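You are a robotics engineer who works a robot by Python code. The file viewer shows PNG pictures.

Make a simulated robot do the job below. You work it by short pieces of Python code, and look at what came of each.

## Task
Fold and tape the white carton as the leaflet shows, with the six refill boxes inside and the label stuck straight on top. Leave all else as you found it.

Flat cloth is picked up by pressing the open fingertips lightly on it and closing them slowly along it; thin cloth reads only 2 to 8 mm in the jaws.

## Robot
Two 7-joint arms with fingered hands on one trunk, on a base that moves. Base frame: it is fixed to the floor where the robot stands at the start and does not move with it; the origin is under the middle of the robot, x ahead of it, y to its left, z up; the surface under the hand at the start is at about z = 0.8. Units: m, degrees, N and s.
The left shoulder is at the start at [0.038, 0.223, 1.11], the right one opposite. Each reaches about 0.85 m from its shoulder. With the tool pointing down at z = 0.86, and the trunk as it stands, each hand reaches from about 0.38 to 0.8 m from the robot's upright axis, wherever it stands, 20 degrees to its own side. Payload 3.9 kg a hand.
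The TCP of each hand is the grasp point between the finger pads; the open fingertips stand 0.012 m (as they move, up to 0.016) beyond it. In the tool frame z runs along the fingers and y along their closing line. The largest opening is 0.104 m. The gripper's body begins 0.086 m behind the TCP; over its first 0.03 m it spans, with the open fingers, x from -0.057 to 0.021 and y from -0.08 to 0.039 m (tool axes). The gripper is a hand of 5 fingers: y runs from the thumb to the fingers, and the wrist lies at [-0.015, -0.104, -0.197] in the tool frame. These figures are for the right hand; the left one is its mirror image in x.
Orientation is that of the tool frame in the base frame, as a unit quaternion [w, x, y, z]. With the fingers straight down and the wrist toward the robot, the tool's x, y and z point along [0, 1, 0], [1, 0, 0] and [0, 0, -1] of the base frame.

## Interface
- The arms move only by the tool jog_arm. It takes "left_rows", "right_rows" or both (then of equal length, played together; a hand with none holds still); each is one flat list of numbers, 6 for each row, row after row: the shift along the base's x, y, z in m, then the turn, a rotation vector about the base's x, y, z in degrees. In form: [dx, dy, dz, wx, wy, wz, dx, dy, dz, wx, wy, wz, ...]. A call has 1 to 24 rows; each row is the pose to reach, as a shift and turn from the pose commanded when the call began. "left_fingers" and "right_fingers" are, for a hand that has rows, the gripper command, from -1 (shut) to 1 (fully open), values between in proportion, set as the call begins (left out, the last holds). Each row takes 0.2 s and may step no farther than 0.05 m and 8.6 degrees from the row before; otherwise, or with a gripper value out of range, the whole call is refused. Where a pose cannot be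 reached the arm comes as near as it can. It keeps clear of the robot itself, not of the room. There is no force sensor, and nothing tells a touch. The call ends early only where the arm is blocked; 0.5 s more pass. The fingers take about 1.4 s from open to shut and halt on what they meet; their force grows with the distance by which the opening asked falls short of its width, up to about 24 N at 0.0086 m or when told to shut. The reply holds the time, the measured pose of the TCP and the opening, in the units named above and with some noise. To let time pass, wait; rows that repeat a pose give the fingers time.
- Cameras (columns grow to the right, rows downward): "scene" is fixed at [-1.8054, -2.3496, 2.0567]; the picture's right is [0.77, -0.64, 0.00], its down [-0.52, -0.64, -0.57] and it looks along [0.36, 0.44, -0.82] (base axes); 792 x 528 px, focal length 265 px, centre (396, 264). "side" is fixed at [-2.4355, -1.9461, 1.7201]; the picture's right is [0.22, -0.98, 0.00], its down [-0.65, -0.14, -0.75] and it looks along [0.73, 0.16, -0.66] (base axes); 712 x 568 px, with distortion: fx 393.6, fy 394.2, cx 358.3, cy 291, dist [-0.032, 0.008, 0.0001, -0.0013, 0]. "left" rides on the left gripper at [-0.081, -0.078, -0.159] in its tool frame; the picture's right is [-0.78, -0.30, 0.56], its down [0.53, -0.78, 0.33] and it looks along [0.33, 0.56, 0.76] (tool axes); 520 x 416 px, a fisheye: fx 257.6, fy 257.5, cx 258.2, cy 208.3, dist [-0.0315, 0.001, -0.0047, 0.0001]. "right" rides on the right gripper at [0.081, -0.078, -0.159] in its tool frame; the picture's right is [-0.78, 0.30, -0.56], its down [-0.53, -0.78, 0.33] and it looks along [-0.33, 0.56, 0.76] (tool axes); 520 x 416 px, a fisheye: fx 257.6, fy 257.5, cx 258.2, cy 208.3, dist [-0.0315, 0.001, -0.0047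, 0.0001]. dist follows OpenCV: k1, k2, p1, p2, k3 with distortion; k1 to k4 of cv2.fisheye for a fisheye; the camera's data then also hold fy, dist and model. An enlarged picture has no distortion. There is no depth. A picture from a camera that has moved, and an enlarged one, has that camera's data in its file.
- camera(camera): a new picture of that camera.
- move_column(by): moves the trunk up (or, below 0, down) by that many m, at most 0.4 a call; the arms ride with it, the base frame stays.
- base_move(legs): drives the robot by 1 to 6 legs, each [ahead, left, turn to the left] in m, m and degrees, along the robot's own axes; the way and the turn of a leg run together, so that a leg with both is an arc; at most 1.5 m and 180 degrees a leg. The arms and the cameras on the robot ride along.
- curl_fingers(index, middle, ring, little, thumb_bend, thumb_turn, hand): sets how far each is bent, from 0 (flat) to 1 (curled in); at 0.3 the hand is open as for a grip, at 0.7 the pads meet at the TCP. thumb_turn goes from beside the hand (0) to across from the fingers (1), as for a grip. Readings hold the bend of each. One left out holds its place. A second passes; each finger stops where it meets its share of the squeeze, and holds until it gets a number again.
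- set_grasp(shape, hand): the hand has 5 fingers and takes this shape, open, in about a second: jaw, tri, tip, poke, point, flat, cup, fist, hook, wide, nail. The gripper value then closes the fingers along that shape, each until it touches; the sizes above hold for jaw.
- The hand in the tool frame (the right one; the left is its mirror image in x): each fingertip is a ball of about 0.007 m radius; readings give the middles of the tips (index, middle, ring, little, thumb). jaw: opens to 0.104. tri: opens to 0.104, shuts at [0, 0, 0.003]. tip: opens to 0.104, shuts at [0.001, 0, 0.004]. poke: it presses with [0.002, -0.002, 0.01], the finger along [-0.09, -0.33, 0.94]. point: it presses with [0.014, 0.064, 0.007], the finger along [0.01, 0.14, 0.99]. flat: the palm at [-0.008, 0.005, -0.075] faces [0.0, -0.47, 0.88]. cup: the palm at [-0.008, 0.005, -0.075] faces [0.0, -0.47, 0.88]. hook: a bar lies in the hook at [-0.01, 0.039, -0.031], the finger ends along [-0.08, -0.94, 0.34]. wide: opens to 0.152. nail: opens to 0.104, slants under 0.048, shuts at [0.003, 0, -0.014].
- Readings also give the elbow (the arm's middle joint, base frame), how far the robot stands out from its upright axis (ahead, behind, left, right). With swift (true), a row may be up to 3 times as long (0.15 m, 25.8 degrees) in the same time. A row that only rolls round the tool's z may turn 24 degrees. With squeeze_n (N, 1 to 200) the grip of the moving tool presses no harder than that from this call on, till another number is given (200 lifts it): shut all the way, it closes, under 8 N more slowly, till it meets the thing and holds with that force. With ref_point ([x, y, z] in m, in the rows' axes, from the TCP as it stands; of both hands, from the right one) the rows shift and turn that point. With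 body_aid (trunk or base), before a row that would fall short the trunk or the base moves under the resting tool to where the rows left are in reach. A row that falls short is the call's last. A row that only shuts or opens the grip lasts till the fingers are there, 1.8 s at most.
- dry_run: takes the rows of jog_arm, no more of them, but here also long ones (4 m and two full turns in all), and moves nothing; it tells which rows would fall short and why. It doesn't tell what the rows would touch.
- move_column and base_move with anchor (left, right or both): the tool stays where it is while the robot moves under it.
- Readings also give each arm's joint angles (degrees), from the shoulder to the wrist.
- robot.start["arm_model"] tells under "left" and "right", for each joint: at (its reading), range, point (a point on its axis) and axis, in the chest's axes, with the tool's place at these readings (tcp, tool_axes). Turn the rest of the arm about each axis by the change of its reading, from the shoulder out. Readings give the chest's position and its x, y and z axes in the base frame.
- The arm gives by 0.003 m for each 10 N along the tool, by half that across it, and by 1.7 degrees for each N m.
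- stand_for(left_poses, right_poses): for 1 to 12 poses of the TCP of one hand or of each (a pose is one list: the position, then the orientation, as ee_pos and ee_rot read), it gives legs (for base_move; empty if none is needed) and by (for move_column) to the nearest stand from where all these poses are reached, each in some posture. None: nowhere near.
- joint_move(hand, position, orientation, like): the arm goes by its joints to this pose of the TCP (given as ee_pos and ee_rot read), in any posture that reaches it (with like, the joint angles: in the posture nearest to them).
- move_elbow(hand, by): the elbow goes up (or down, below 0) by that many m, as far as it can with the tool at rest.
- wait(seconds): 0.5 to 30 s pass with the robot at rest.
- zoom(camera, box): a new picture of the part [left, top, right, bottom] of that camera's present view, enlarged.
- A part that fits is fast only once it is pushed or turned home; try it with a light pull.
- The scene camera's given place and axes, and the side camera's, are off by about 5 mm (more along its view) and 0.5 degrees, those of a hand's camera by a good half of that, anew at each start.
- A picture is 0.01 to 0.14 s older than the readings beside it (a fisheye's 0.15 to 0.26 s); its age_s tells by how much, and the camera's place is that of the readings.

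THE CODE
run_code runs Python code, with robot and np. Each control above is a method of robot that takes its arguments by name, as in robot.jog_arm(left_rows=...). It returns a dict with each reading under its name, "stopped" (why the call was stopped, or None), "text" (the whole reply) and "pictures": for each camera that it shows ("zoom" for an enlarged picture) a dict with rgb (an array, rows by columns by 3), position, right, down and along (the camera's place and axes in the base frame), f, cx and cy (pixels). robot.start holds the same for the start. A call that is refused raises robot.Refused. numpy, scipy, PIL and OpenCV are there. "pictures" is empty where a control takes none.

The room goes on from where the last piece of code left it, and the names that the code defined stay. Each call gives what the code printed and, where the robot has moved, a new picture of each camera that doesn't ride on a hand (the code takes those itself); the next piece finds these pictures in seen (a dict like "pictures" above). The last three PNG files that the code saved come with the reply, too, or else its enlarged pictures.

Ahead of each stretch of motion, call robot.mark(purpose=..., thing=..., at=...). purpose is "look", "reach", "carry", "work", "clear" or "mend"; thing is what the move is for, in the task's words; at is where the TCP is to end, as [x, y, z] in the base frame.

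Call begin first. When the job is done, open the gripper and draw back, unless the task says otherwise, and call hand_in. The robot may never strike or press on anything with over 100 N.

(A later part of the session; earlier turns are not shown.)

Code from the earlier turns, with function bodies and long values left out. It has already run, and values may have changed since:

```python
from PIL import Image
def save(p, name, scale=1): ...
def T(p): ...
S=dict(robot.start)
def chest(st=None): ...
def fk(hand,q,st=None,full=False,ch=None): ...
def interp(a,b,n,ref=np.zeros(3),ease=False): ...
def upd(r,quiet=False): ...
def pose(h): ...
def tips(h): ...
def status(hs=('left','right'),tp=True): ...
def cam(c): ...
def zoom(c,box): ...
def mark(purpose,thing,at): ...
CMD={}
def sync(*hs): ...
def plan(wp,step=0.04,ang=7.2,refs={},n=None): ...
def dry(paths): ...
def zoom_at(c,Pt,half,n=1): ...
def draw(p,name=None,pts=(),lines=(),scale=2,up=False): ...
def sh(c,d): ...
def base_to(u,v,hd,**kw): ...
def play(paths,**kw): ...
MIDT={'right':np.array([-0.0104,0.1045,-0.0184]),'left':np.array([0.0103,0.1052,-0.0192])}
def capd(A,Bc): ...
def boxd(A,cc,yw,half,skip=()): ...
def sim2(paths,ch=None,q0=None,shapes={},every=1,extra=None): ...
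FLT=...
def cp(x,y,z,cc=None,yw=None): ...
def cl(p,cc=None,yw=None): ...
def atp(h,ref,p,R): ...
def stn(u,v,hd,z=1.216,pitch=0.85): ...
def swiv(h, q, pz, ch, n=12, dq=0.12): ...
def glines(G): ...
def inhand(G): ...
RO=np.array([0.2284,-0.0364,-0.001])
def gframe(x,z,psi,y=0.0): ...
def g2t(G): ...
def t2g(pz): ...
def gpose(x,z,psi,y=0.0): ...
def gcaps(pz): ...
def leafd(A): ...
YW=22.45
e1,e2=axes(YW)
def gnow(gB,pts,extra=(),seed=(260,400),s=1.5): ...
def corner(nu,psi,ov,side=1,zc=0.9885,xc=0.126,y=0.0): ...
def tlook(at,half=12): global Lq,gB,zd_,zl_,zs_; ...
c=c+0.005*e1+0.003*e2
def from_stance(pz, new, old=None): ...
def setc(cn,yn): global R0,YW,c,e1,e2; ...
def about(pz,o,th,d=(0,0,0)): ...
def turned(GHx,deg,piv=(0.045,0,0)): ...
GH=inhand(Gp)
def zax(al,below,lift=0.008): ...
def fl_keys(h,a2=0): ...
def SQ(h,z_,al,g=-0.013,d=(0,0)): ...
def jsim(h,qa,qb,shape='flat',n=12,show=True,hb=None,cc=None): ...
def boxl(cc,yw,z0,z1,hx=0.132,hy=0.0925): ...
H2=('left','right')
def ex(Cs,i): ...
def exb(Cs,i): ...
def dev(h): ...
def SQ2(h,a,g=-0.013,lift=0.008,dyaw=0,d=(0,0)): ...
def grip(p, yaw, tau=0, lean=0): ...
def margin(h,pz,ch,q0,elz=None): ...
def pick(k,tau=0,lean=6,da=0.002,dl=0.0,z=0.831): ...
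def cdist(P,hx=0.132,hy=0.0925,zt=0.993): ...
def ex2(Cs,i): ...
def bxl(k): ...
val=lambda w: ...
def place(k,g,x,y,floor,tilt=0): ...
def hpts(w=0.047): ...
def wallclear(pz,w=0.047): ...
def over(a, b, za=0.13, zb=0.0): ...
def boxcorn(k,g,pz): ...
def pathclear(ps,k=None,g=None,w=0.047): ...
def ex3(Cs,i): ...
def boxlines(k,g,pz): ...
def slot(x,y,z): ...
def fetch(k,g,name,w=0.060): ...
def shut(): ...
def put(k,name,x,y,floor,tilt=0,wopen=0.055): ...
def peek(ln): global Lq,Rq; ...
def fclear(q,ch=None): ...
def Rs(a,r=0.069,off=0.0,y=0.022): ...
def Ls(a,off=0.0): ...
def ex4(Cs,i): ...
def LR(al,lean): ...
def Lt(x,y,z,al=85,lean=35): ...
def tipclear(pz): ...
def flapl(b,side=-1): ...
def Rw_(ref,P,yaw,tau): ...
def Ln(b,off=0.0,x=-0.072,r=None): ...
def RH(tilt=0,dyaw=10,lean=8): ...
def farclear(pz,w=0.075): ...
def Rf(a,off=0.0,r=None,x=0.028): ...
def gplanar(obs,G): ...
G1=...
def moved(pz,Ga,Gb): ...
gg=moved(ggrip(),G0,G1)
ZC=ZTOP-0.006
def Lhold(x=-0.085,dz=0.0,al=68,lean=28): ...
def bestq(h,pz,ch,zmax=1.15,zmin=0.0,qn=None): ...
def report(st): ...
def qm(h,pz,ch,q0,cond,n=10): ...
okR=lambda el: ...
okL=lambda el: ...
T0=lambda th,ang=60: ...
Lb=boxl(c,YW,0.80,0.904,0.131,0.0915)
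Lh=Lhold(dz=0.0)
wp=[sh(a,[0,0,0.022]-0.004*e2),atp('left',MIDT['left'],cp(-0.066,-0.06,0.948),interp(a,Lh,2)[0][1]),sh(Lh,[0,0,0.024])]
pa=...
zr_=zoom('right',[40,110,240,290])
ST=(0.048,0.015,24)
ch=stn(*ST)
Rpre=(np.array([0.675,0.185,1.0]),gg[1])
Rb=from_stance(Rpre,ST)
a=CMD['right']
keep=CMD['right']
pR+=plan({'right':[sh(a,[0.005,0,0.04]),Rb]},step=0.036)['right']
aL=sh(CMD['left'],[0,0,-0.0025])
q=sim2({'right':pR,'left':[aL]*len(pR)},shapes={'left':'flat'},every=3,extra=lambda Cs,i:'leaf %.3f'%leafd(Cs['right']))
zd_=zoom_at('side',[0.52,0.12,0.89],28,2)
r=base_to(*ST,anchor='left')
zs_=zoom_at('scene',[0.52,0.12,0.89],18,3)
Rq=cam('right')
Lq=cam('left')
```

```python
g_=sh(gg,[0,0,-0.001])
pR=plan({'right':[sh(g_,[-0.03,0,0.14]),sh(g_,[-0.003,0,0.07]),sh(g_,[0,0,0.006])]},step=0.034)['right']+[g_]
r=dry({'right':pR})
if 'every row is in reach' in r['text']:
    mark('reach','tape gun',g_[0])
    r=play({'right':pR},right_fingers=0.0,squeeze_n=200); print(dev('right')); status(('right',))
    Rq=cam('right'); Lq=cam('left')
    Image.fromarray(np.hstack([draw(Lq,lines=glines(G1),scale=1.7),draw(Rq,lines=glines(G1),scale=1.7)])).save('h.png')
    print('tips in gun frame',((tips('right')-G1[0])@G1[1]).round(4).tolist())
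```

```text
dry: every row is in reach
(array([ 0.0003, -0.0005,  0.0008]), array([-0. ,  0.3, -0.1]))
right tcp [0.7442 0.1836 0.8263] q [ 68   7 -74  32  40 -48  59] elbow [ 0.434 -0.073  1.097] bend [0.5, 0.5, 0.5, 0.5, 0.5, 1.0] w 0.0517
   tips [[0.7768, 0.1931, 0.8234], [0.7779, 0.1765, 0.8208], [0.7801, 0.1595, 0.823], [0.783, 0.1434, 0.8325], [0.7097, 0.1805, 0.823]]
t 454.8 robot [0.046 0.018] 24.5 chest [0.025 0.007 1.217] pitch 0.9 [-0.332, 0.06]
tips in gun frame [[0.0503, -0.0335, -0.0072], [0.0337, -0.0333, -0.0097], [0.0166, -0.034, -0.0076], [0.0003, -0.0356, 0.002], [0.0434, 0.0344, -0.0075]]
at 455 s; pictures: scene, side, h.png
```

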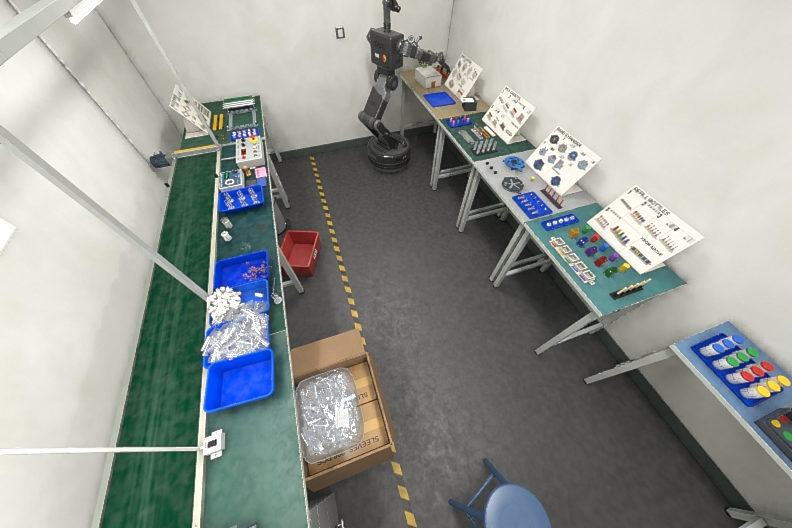

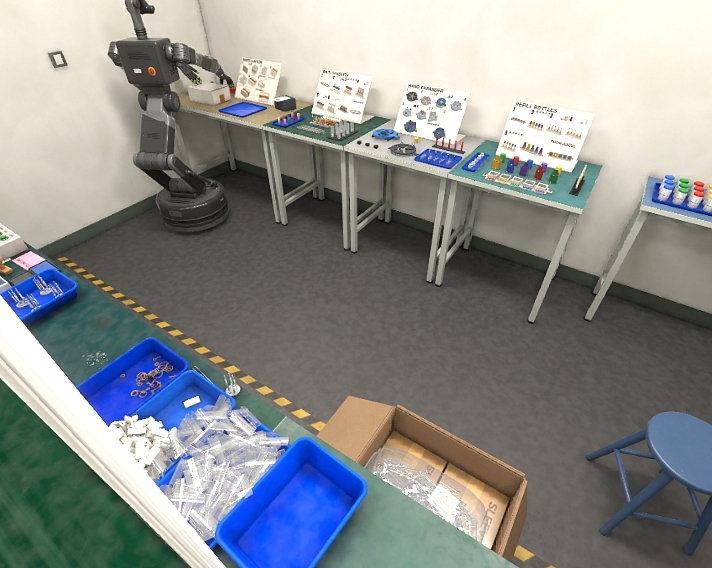

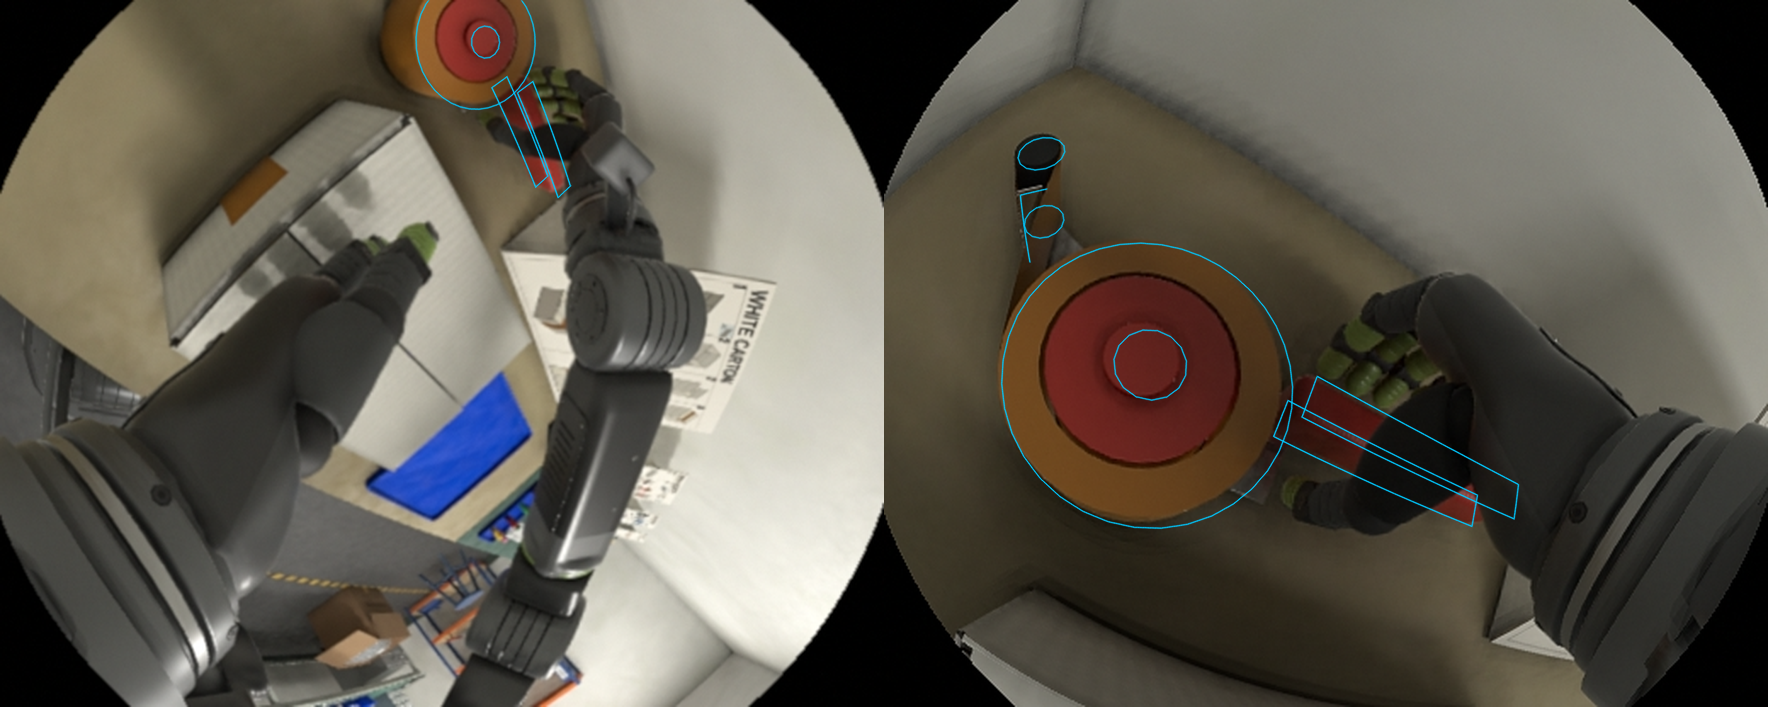

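```python
r=play({'right':[g_]},right_fingers=-1); print(S['right_grip_width'],S['right_bend'],dev('right'))
if 0.008<S['right_grip_width']<0.03:
    mark('carry','tape gun',g_[0]+[0,0,0.16])
    r=play({'right':[sh(g_,[0,0,dz]) for dz in (0.006,0.02,0.04,0.062,0.085,0.108,0.13,0.148,0.158)]}); print(S['right_grip_width'],S['right_bend'],dev('right'))
    gB=zoom('right',[60,100,250,290]); gB_a=gB
    Gp=t2g(pose('right'))
    Image.fromarray(np.hstack([draw(gB,lines=glines(Gp),scale=1.5),draw(cam('left'),lines=glines(Gp),scale=780/416)[:780]])).save('h.png')
    zs_=zoom_at('scene',[0.74,0.24,0.92],18,3); draw(zs_,'z2.png',scale=1.2)
```

```text
0.0188 [0.65, 0.65, 0.65, 0.67, 0.63, 1.0] (array([-0.0005,  0.0013, -0.0003]), array([-0.2,  0.2,  0.1]))
0.0154 [0.64, 0.65, 0.68, 0.69, 0.63, 1.0] (array([0.0008, 0.0005, 0.0006]), array([-0.4,  0.2, -0.1]))
at 459 s; pictures: scene, side, h.png, z2.png
```

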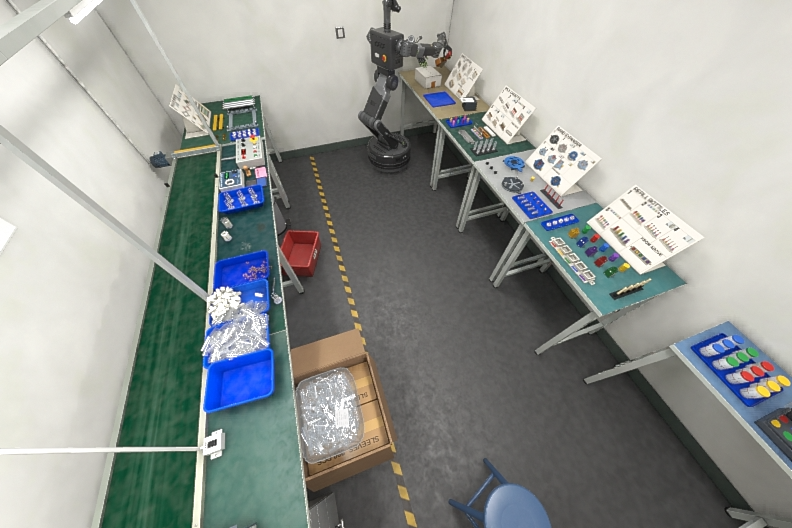

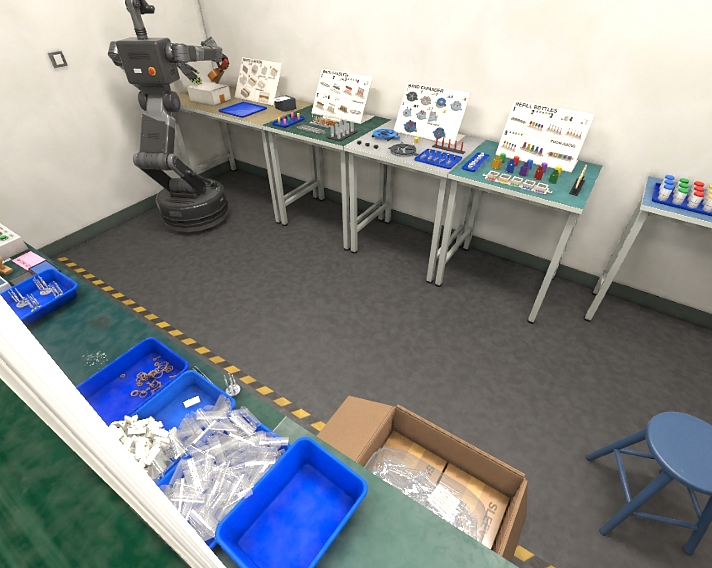

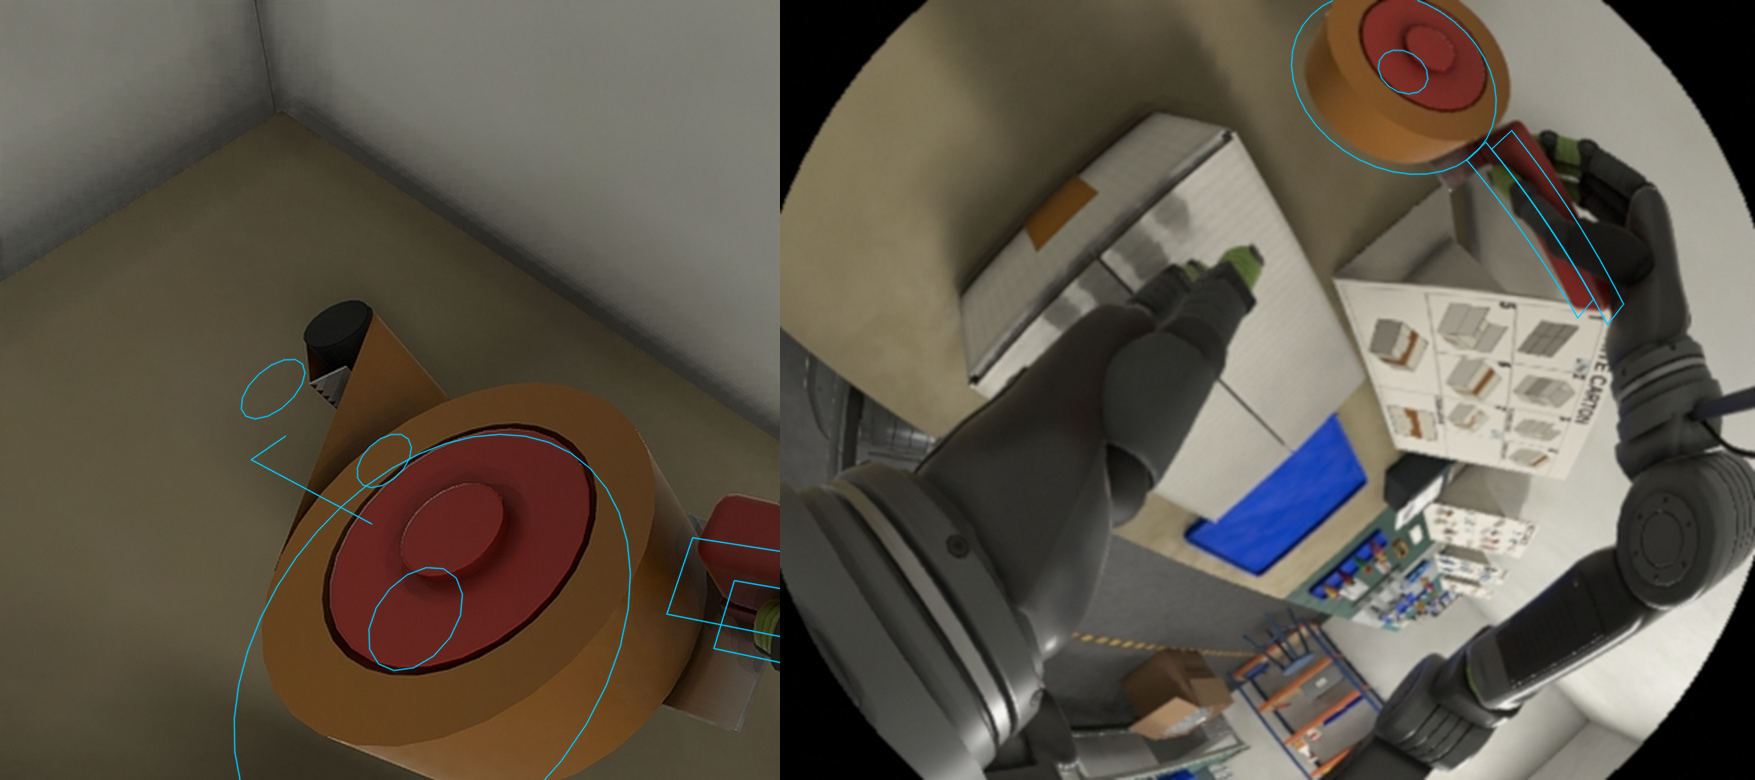

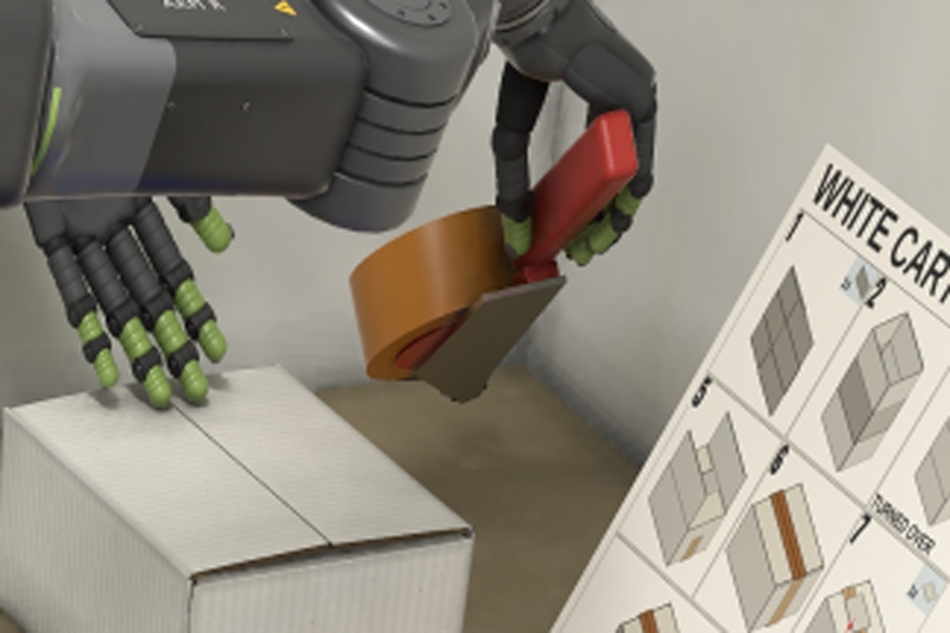

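```python
r=upd(robot.curl_fingers(hand='right',index=.74,middle=.74,ring=.86,little=.95,thumb_bend=.86,thumb_turn=1)); print(S['right_bend'],dev('right'))
gB=zoom('right',[60,100,250,290]); Lq=cam('left')
Image.fromarray(np.hstack([draw(gB,scale=1.5),draw(Lq,scale=780/416)[:780]])).save('h.png')
zs_=zoom_at('scene',[0.74,0.24,0.92],14,3); draw(zs_,'z2.png',scale=1.2)
```

```text
[0.67, 0.68, 0.71, 0.75, 0.7, 1.0] (array([0.0006, 0.0006, 0.0005]), array([-0.2,  0.3, -0.1]))
at 460 s; pictures: scene, side, h.png, z2.png
```

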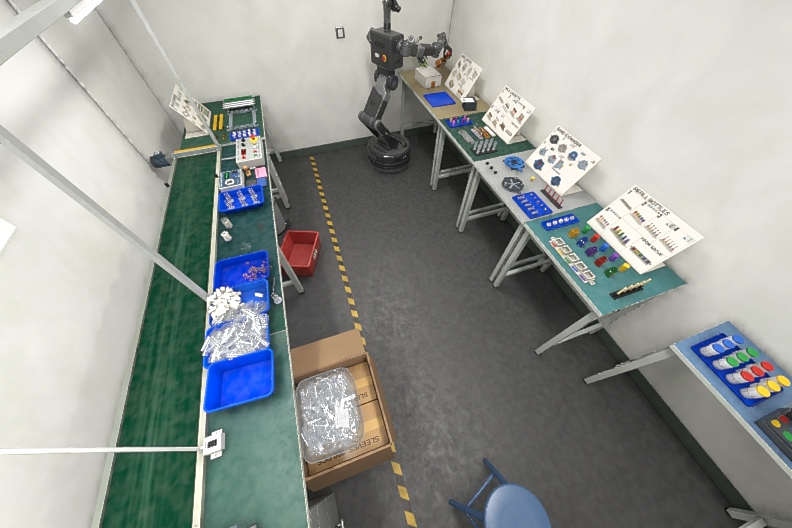

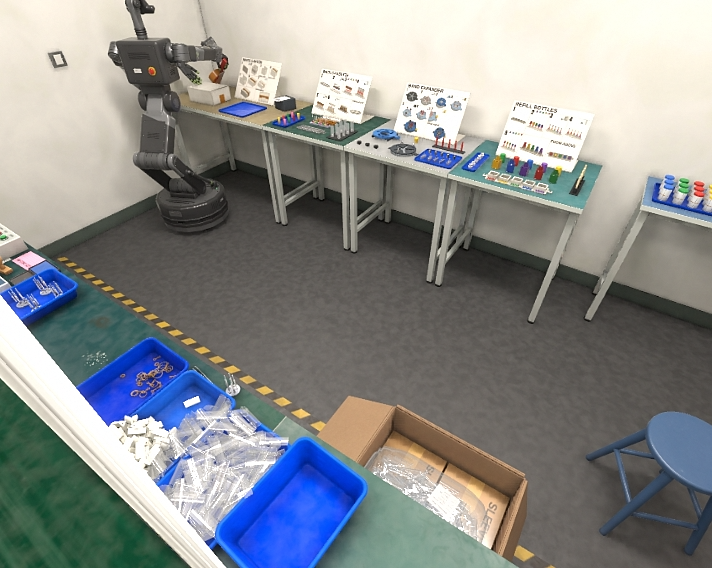

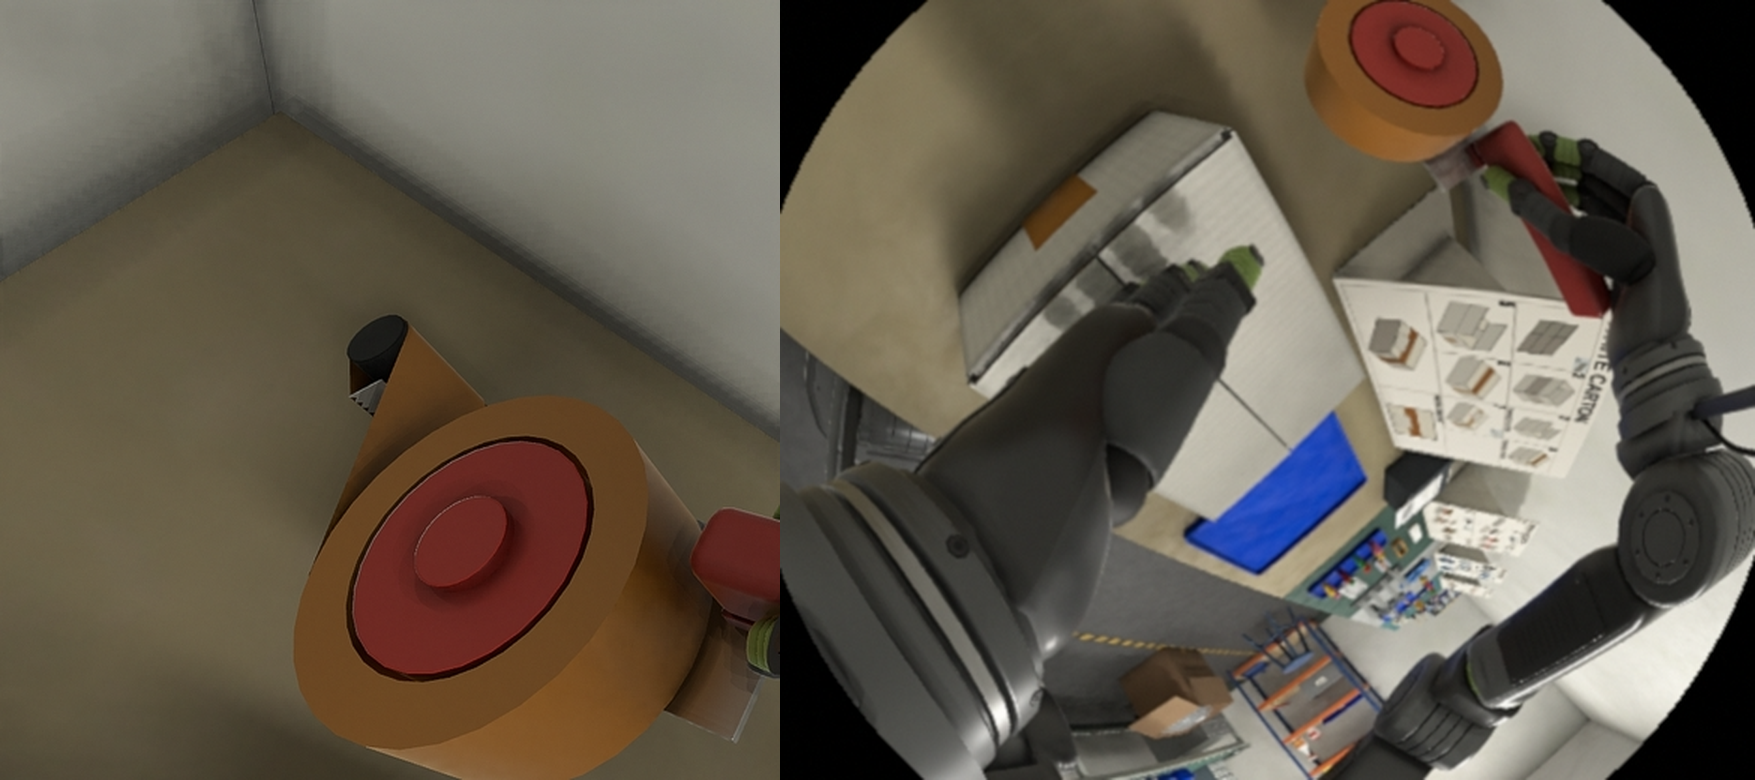

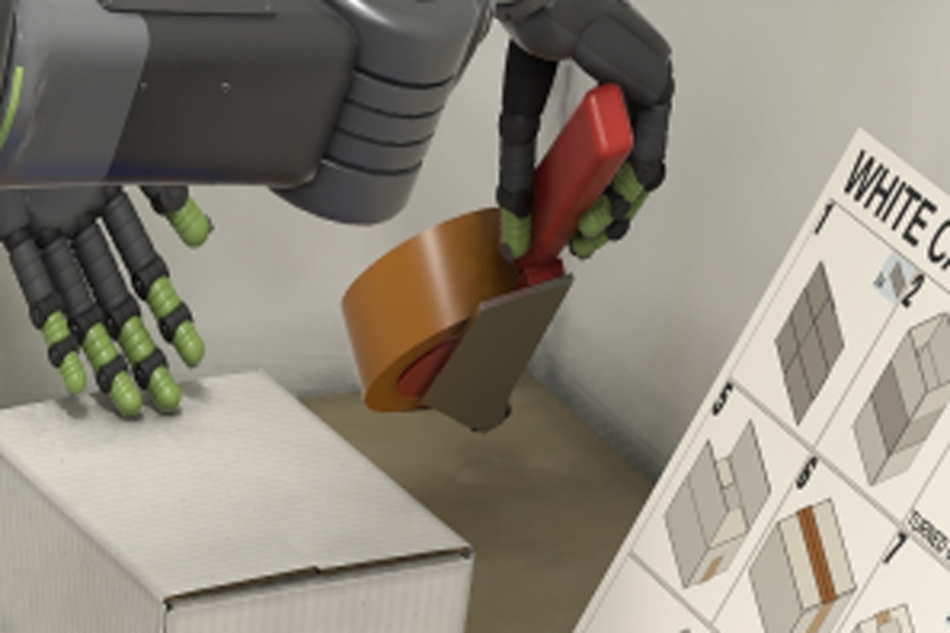

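```python
GH_old=GH
Gp=gnow(gB,{'rol':(378,343),'bt':(350,399),'br':(381,380),'hub':(462,541),'pc':(735,741)},extra=[(Lq,1418-780,46,1.875,'hub'),(Lq,1448-780,190,1.875,'pc')],seed=(290,380))
GH=inhand(Gp); RT_=GH[0]+GH[1]@RO; print(GH[0].round(4),GH[1].round(3),RT_.round(4))
Image.fromarray(np.hstack([draw(gB,lines=glines(Gp),scale=1.5),draw(Lq,lines=glines(Gp),scale=780/416)[:780]])).save('h.png')
ch=chest()
for lab,pz in [('pre',gpose(0.175,0.857,-50)),('wall',gpose(0.138,0.857,-50)),('crn',corner(45,-28,0.004,1,ZC)),('top',gpose(0.11,0.915,-6)),('x-4',gpose(-0.03,0.915,-6)),('end',gpose(-0.146,0.903,-15))]:
    o=bestq('right',pz,ch); print(lab,'wrist',(pz[0]+pz[1]@np.array([-0.015,-0.104,-0.197])).round(3),None if o is None else (np.round(o[0]).astype(int),o[1].round(2),round(o[3])))
```

```text
res [0.1 0.4 0.8 1.2 0.7 1.1 2. ] [-0.8 -0.7 -0.5  0.4  0.2  0.1 -0.1  0.  -0.1 -0.3  0.1  0.3  0.1 -0.3 -0.3 -0.6 -0.9]
turn in hand [ 5.1  4.4 -7.4] roller [-0.1829  0.2712  0.8618] axes [[-0.722, 0.109, -0.684], [-0.025, -0.991, -0.131], [-0.692, -0.077, 0.718]]
[-0.0194 -0.0108 -0.0328] [[ 0.62   0.025  0.784]
 [ 0.125 -0.99  -0.068]
 [ 0.775  0.14  -0.617]] [0.1205 0.0538 0.1397]
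pre wrist [ 0.448 -0.401  1.01 ] (array([-22,  33,  40, 103, 119, -63, -99]), array([ 0.15, -0.39,  0.96]), 41)
wall wrist [ 0.446 -0.364  1.01 ] (array([ -28,   40,   31,  108,  126,  -49, -104]), array([ 0.15, -0.42,  0.99]), 36)
crn wrist [ 0.441 -0.279  1.183] (array([-19,  57,  34, 129,  88, -51, -54]), array([ 0.23, -0.45,  1.05]), 15)
top wrist [ 0.431 -0.132  1.266] (array([ 51,  67, -33, 133,  66, -71, -21]), array([ 0.38, -0.41,  1.14]), 11)
x-4 wrist [0.423 0.007 1.266] (array([ 71,  42, -57, 124,  50, -81,  -7]), array([ 0.46, -0.27,  1.14]), 20)
end wrist [0.419 0.07  1.228] (array([ 74,  33, -69, 117,  39, -69,   5]), array([ 0.47, -0.22,  1.14]), 27)
at 460 s; pictures: h.png
```

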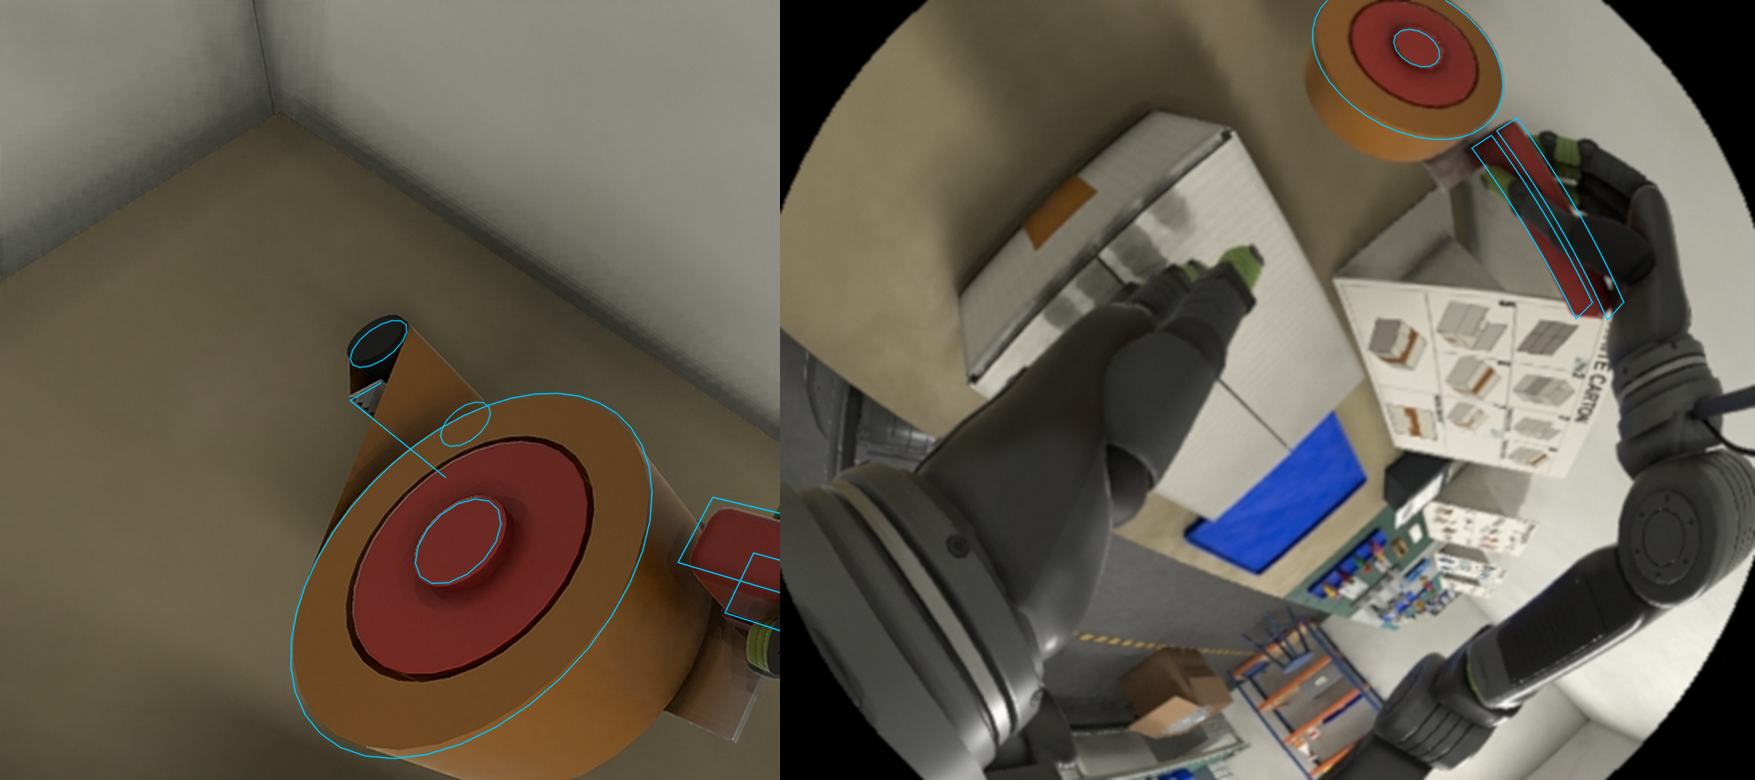

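```python
Gn=t2g(CMD['right']); Gpre=gframe(0.17,0.858,-50)
def gat(P,s):
    Rg=interp(Gn,Gpre,100)[max(int(s*100)-1,0)][1]; return g2t((cp(*P)-Rg@RO,Rg))
wp=[gat((-0.15,0.255,0.925),0.06),gat((-0.02,0.175,0.975),0.36),gat((0.12,0.07,0.968),0.72),gat((0.178,0.01,0.915),0.96),g2t(Gpre)]
pa=plan({'right':wp},step=0.04,ang=6.5,refs={'right':RT_})['right']; print(len(pa))
passp=[gpose(0.138,0.858,-50),gpose(0.138,0.88,-50),gpose(0.138,0.9,-48),corner(30,-35,0.004,1,ZC),corner(60,-20,0.004,1,ZC),gpose(0.11,0.915,-8),gpose(0.06,0.915,-6),gpose(0.0,0.915,-6),gpose(-0.07,0.915,-8),gpose(-0.146,0.903,-15)]
BOXH=np.array([0.132,0.0925,0.054]); cB=np.array([c[0],c[1],0.854])
allp=pa+passp
def ex5(Cs,i):
    Cg=gcaps(allp[i]); return '%s %s leaf %.3f'%(capd(Cg,Cs['left']),boxd(Cg,cB,YW,BOXH),leafd({**Cg,**Cs['right']}))
q=sim2({'right':allp},shapes={'left':'flat'},every=3,extra=ex5)
ch=chest(); sw=swiv('right',np.array(S['right_joint angles'],float),CMD['right'],ch,n=8,dq=0.2)
for qq in sw: print(np.round(qq).astype(int),T(fk('right',qq,full=True,ch=ch)[2][3]).round(3))
```

```text
17
0 r [ 80  17 -72  55  46 -69  61] e0.000 el[ 0.47 -0.12  1.17]  | 0.149 cam-cam (np.float64(0.105), 'roll', 'fing') (0.049, 'roll') leaf 0.107
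3 r [ 81  38 -70  86  46 -71  59] e0.000 el[ 0.47 -0.24  1.18]  | 0.200 fing-thumb (np.float64(0.098), 'roll', 'fing') (0.059, 'roll') leaf 0.084
6 r [ 74  65 -68 112  45 -54  52] e0.000 el[ 0.41 -0.38  1.18]  | 0.262 fing-thumb (np.float64(0.131), 'neck', 'fing') (0.047, 'roll') leaf 0.080
9 r [ 64  92 -71 122  42 -18  42] e0.000 el[ 0.29 -0.48  1.22]  | 0.326 upper-upper (np.float64(0.153), 'roller', 'fing') (0.037, 'neck') leaf 0.101
12 r [ 70 107 -92 118  31  20  34] e0.000 el[ 0.22 -0.5   1.25]  | 0.326 upper-upper (np.float64(0.203), 'roller', 'fing') (0.033, 'neck') leaf 0.127
15 r [  74  102 -114  105   35   45    9] e0.000 el[ 0.24 -0.5   1.22]  | 0.326 upper-upper (np.float64(0.233), 'roller', 'fing') (0.029, 'roller') leaf 0.105
18 r [  76  101 -115  110   39   39    5] e0.000 el[ 0.25 -0.49  1.22]  | 0.326 upper-upper (np.float64(0.197), 'roller', 'fing') (-0.007, 'roller') leaf 0.111
21 r [  7 118 -23 133  -3  -1  62] e0.000 el[ 0.28 -0.45  1.36]  | 0.288 fing-fing (np.float64(0.186), 'roller', 'fing') (-0.008, 'roller') leaf 0.157
24 r [-33 147  31 127  47 -26  42] e0.000 el[ 0.38 -0.27  1.44]  | 0.135 palm-fing (np.float64(0.054), 'roller', 'fing') (-0.007, 'neck') leaf 0.179
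26 r [-66 147  65 117  41 -45  38] e0.009 el[ 0.46 -0.22  1.32]  | 0.050 wrist-fing (np.float64(-0.05), 'neck', 'fing') (-0.022, 'neck') leaf 0.224
[ 105    9 -137   52   97  -41   72] [ 0.459 -0.083  1.282]
[ 102   11 -129   52   90  -44   72] [ 0.464 -0.092  1.27 ]
[ 100   13 -122   52   83  -48   72] [ 0.468 -0.101  1.257]
[  97   15 -114   52   76  -51   71] [ 0.471 -0.107  1.242]
[  93   16 -106   52   70  -55   70] [ 0.473 -0.112  1.226]
[ 90  16 -97  52  64 -58  68] [ 0.474 -0.116  1.21 ]
[ 86  16 -89  52  58 -61  66] [ 0.473 -0.117  1.194]
[ 83  16 -81  52  52 -64  63] [ 0.471 -0.116  1.177]
[ 80  15 -73  51  46 -67  61] [ 0.468 -0.112  1.162]
[ 76  14 -65  52  40 -70  58] [ 0.464 -0.109  1.145]
[ 73  13 -56  52  33 -72  55] [ 0.459 -0.103  1.131]
[ 70  10 -48  52  27 -74  51] [ 0.452 -0.094  1.117]
[ 68   8 -41  52  21 -75  48] [ 0.445 -0.084  1.105]
[ 66   5 -33  52  14 -76  44] [ 0.437 -0.073  1.095]
[ 64   2 -25  52   7 -77  40] [ 0.428 -0.06   1.087]
[ 63  -1 -17  52   1 -77  36] [ 0.419 -0.046  1.081]
[ 62  -5 -10  52  -6 -77  32] [ 0.409 -0.032  1.078]
at 460 s; pictures: none, as the robot has not moved
```

```python
for q0_ in ([70,10,-48,52,27,-74,51],[66,5,-33,52,14,-76,44],[63,-1,-17,52,1,-77,36]):
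    print(q0_); q=sim2({'right':allp},q0={'right':q0_},shapes={'left':'flat'},every=3,extra=lambda Cs,i:str(boxd(Cs['right'],cB,YW,BOXH)))
```

```text
[70, 10, -48, 52, 27, -74, 51]
0 r [ 71  12 -48  55  27 -76  51] e0.000 el[ 0.45 -0.1   1.12]  | 0.149 cam-cam (0.119, 'thumb')
3 r [ 65  30 -43  86  32 -82  46] e0.000 el[ 0.46 -0.21  1.1 ]  | 0.200 fing-thumb (0.156, 'thumb')
6 r [ 49  55 -34 112  41 -66  37] e0.000 el[ 0.4  -0.35  1.1 ]  | 0.262 fing-thumb (0.155, 'thumb')
9 r [ 19  95 -29 122  33 -16  53] e0.000 el[ 0.3  -0.47  1.24]  | 0.326 upper-upper (0.187, 'thumb')
12 r [  96  109 -111  118    0   17   61] e0.000 el[ 0.2 -0.5  1.2]  | 0.326 upper-upper (0.232, 'fing')
15 r [ 116  112 -142  105    7   39   32] e0.000 el[ 0.19 -0.5   1.16]  | 0.326 upper-upper (0.199, 'fing')
18 r [ 108  106 -139  110   21   34   19] e0.000 el[ 0.22 -0.5   1.18]  | 0.326 upper-upper (0.172, 'fing')
21 r [  7 118 -23 133 -31  -1  91] e0.000 el[ 0.28 -0.45  1.37]  | 0.288 fing-fing (0.19, 'fing')
24 r [-33 147  31 127  47 -26  42] e0.000 el[ 0.38 -0.27  1.44]  | 0.135 palm-fing (0.185, 'thumb')
26 r [-66 147  65 117  41 -45  38] e0.009 el[ 0.46 -0.22  1.32]  | 0.050 wrist-fing (0.161, 'thumb')
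[66, 5, -33, 52, 14, -76, 44]
0 r [ 66   6 -32  55  15 -78  43] e0.000 el[ 0.44 -0.08  1.1 ]  | 0.149 cam-cam (0.119, 'thumb')
3 r [ 58  21 -28  86  22 -87  36] e0.000 el[ 0.44 -0.17  1.07]  | 0.200 fing-thumb (0.153, 'elbow')
6 r [ 39  41 -15 112  36 -77  24] e0.000 el[ 0.4  -0.3   1.03]  | 0.262 fing-thumb (0.155, 'thumb')
9 r [  0  58  15 122  60 -48   1] e0.000 el[ 0.28 -0.43  1.05]  | 0.326 upper-upper (0.187, 'thumb')
12 r [-23  46  41 118 102 -46 -57] e0.000 el[ 0.19 -0.44  1.01]  | 0.326 upper-upper (0.232, 'fing')
15 r [-21  33  42 105 117 -64 -95] e0.000 el[ 0.15 -0.39  0.96]  | 0.326 upper-upper (0.199, 'fing')
18 r [-20  32  38 110 113 -59 -92] e0.000 el[ 0.15 -0.38  0.96]  | 0.326 upper-upper (0.172, 'fing')
21 r [-15  71  27 133  80 -49 -39] e0.000 el[ 0.27 -0.47  1.12]  | 0.288 fing-fing (0.19, 'fing')
24 r [-41 138  43 127  55 -35  27] e0.000 el[ 0.4 -0.3  1.4]  | 0.135 palm-fing (0.185, 'thumb')
26 r [-66 147  65 117  41 -45  38] e0.009 el[ 0.46 -0.22  1.32]  | 0.050 wrist-fing (0.161, 'thumb')
[63, -1, -17, 52, 1, -77, 36]
0 r [ 63   0 -17  55   1 -80  35] e0.000 el[ 0.42 -0.05  1.08]  | 0.149 cam-cam (0.109, 'elbow')
3 r [ 54  10 -13  86   9 -91  23] e0.000 el[ 0.42 -0.12  1.04]  | 0.200 fing-thumb (0.1, 'elbow')
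6 r [ 37  24  -1 112  27 -86   8] e0.000 el[ 0.38 -0.22  0.99]  | 0.262 fing-thumb (0.155, 'thumb')
9 r [ 12  34  23 122  56 -72 -16] e0.000 el[ 0.29 -0.32  0.96]  | 0.326 upper-upper (0.187, 'thumb')
12 r [ -5  31  44 118  89 -69 -55] e0.000 el[ 0.22 -0.35  0.94]  | 0.326 upper-upper (0.232, 'fing')
15 r [ -9  22  48 105 104 -78 -89] e0.000 el[ 0.17 -0.32  0.92]  | 0.326 upper-upper (0.199, 'fing')
18 r [ -9  20  45 110 101 -75 -86] e0.000 el[ 0.17 -0.31  0.92]  | 0.326 upper-upper (0.172, 'fing')
21 r [  6  48  23 133  74 -76 -46] e0.000 el[ 0.29 -0.39  1.01]  | 0.288 fing-fing (0.19, 'fing')
24 r [ 53  34 -33 127  46 -94 -21] e0.000 el[ 0.43 -0.25  1.06]  | 0.135 palm-fing (0.185, 'thumb')
26 r [ 53  20 -42 117  31 -83 -16] e0.000 el[ 0.43 -0.17  1.04]  | 0.042 wrist-fing (0.133, 'elbow')
at 460 s; pictures: none, as the robot has not moved
```

```python
mark('carry','tape gun',pa[-1][0])
r=upd(robot.move_elbow(hand='right',by=-0.076)); status(('right',),tp=False); print(dev('right'))
aL=sh(CMD['left'],[0,0,-0.0045]+0.0005*e1)
q=sim2({'right':pa},shapes={'left':'flat'},every=16)
r=dry({'right':pa,'left':[aL]*len(pa)})
if 'every row is in reach' in r['text'] and q['right'][2]>20:
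    r=play({'right':pa,'left':[aL]*len(pa)}); status(tp=False)
    for h in H2: print(h,dev(h),S[h+'_bend'])
    print([cl(p).round(3).tolist() for p in tips('left')])
    tlook(cp(0.17,0,0.89),14)
```

```text
right tcp [0.7441 0.1853 0.9822] q [ 65   3 -27  52   9 -77  42] elbow [ 0.43  -0.067  1.088] bend [0.67, 0.68, 0.71, 0.75, 0.7, 1.0] w 0.0184
t 462.2 robot [0.046 0.018] 24.5 chest [0.025 0.007 1.218] pitch 0.9 [-0.332, 0.06]
(array([ 0.0002,  0.0012, -0.0013]), array([-0.1,  0. , -0.1]))
0 r [ 65   4 -27  55  10 -79  41] e0.000 el[ 0.43 -0.07  1.09]  | 0.149 cam-cam 
16 r [-16  28  43 104 112 -69 -95] e0.000 el[ 0.15 -0.36  0.94]  | 0.326 upper-upper 
dry: every row is in reach
left tcp [0.5133 0.188  1.0183] q [ 42  16 -29  87  78 -79 106] elbow [0.137 0.389 0.993] bend [0.0, 0.0, 0.0, 0.0, 0.7, 0.0] w 0.0
right tcp [ 0.5526 -0.2074  0.9557] q [-16  27  43 104 111 -70 -94] elbow [ 0.157 -0.353  0.94 ] bend [0.69, 0.7, 0.71, 0.76, 0.7, 1.0] w 0.0184
t 466.9 robot [0.046 0.018] 24.5 chest [0.023 0.004 1.219] pitch 0.8 [-0.332, 0.06]
left (array([-0.0002, -0.0006,  0.0056]), array([ 0.4, -0.8,  0.1])) [0.0, 0.0, 0.0, 0.0, 0.7, 0.0]
right (array([-0.0004, -0.0007, -0.0006]), array([ 0.2,  0.2, -0.3])) [0.69, 0.7, 0.71, 0.76, 0.7, 1.0]
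[[-0.092, 0.03, 0.932], [-0.084, 0.013, 0.914], [-0.083, -0.011, 0.913], [-0.093, -0.04, 0.925], [-0.117, 0.04, 0.978]]
at 467 s; pictures: scene, side, h.png, z2.png, z.png
```

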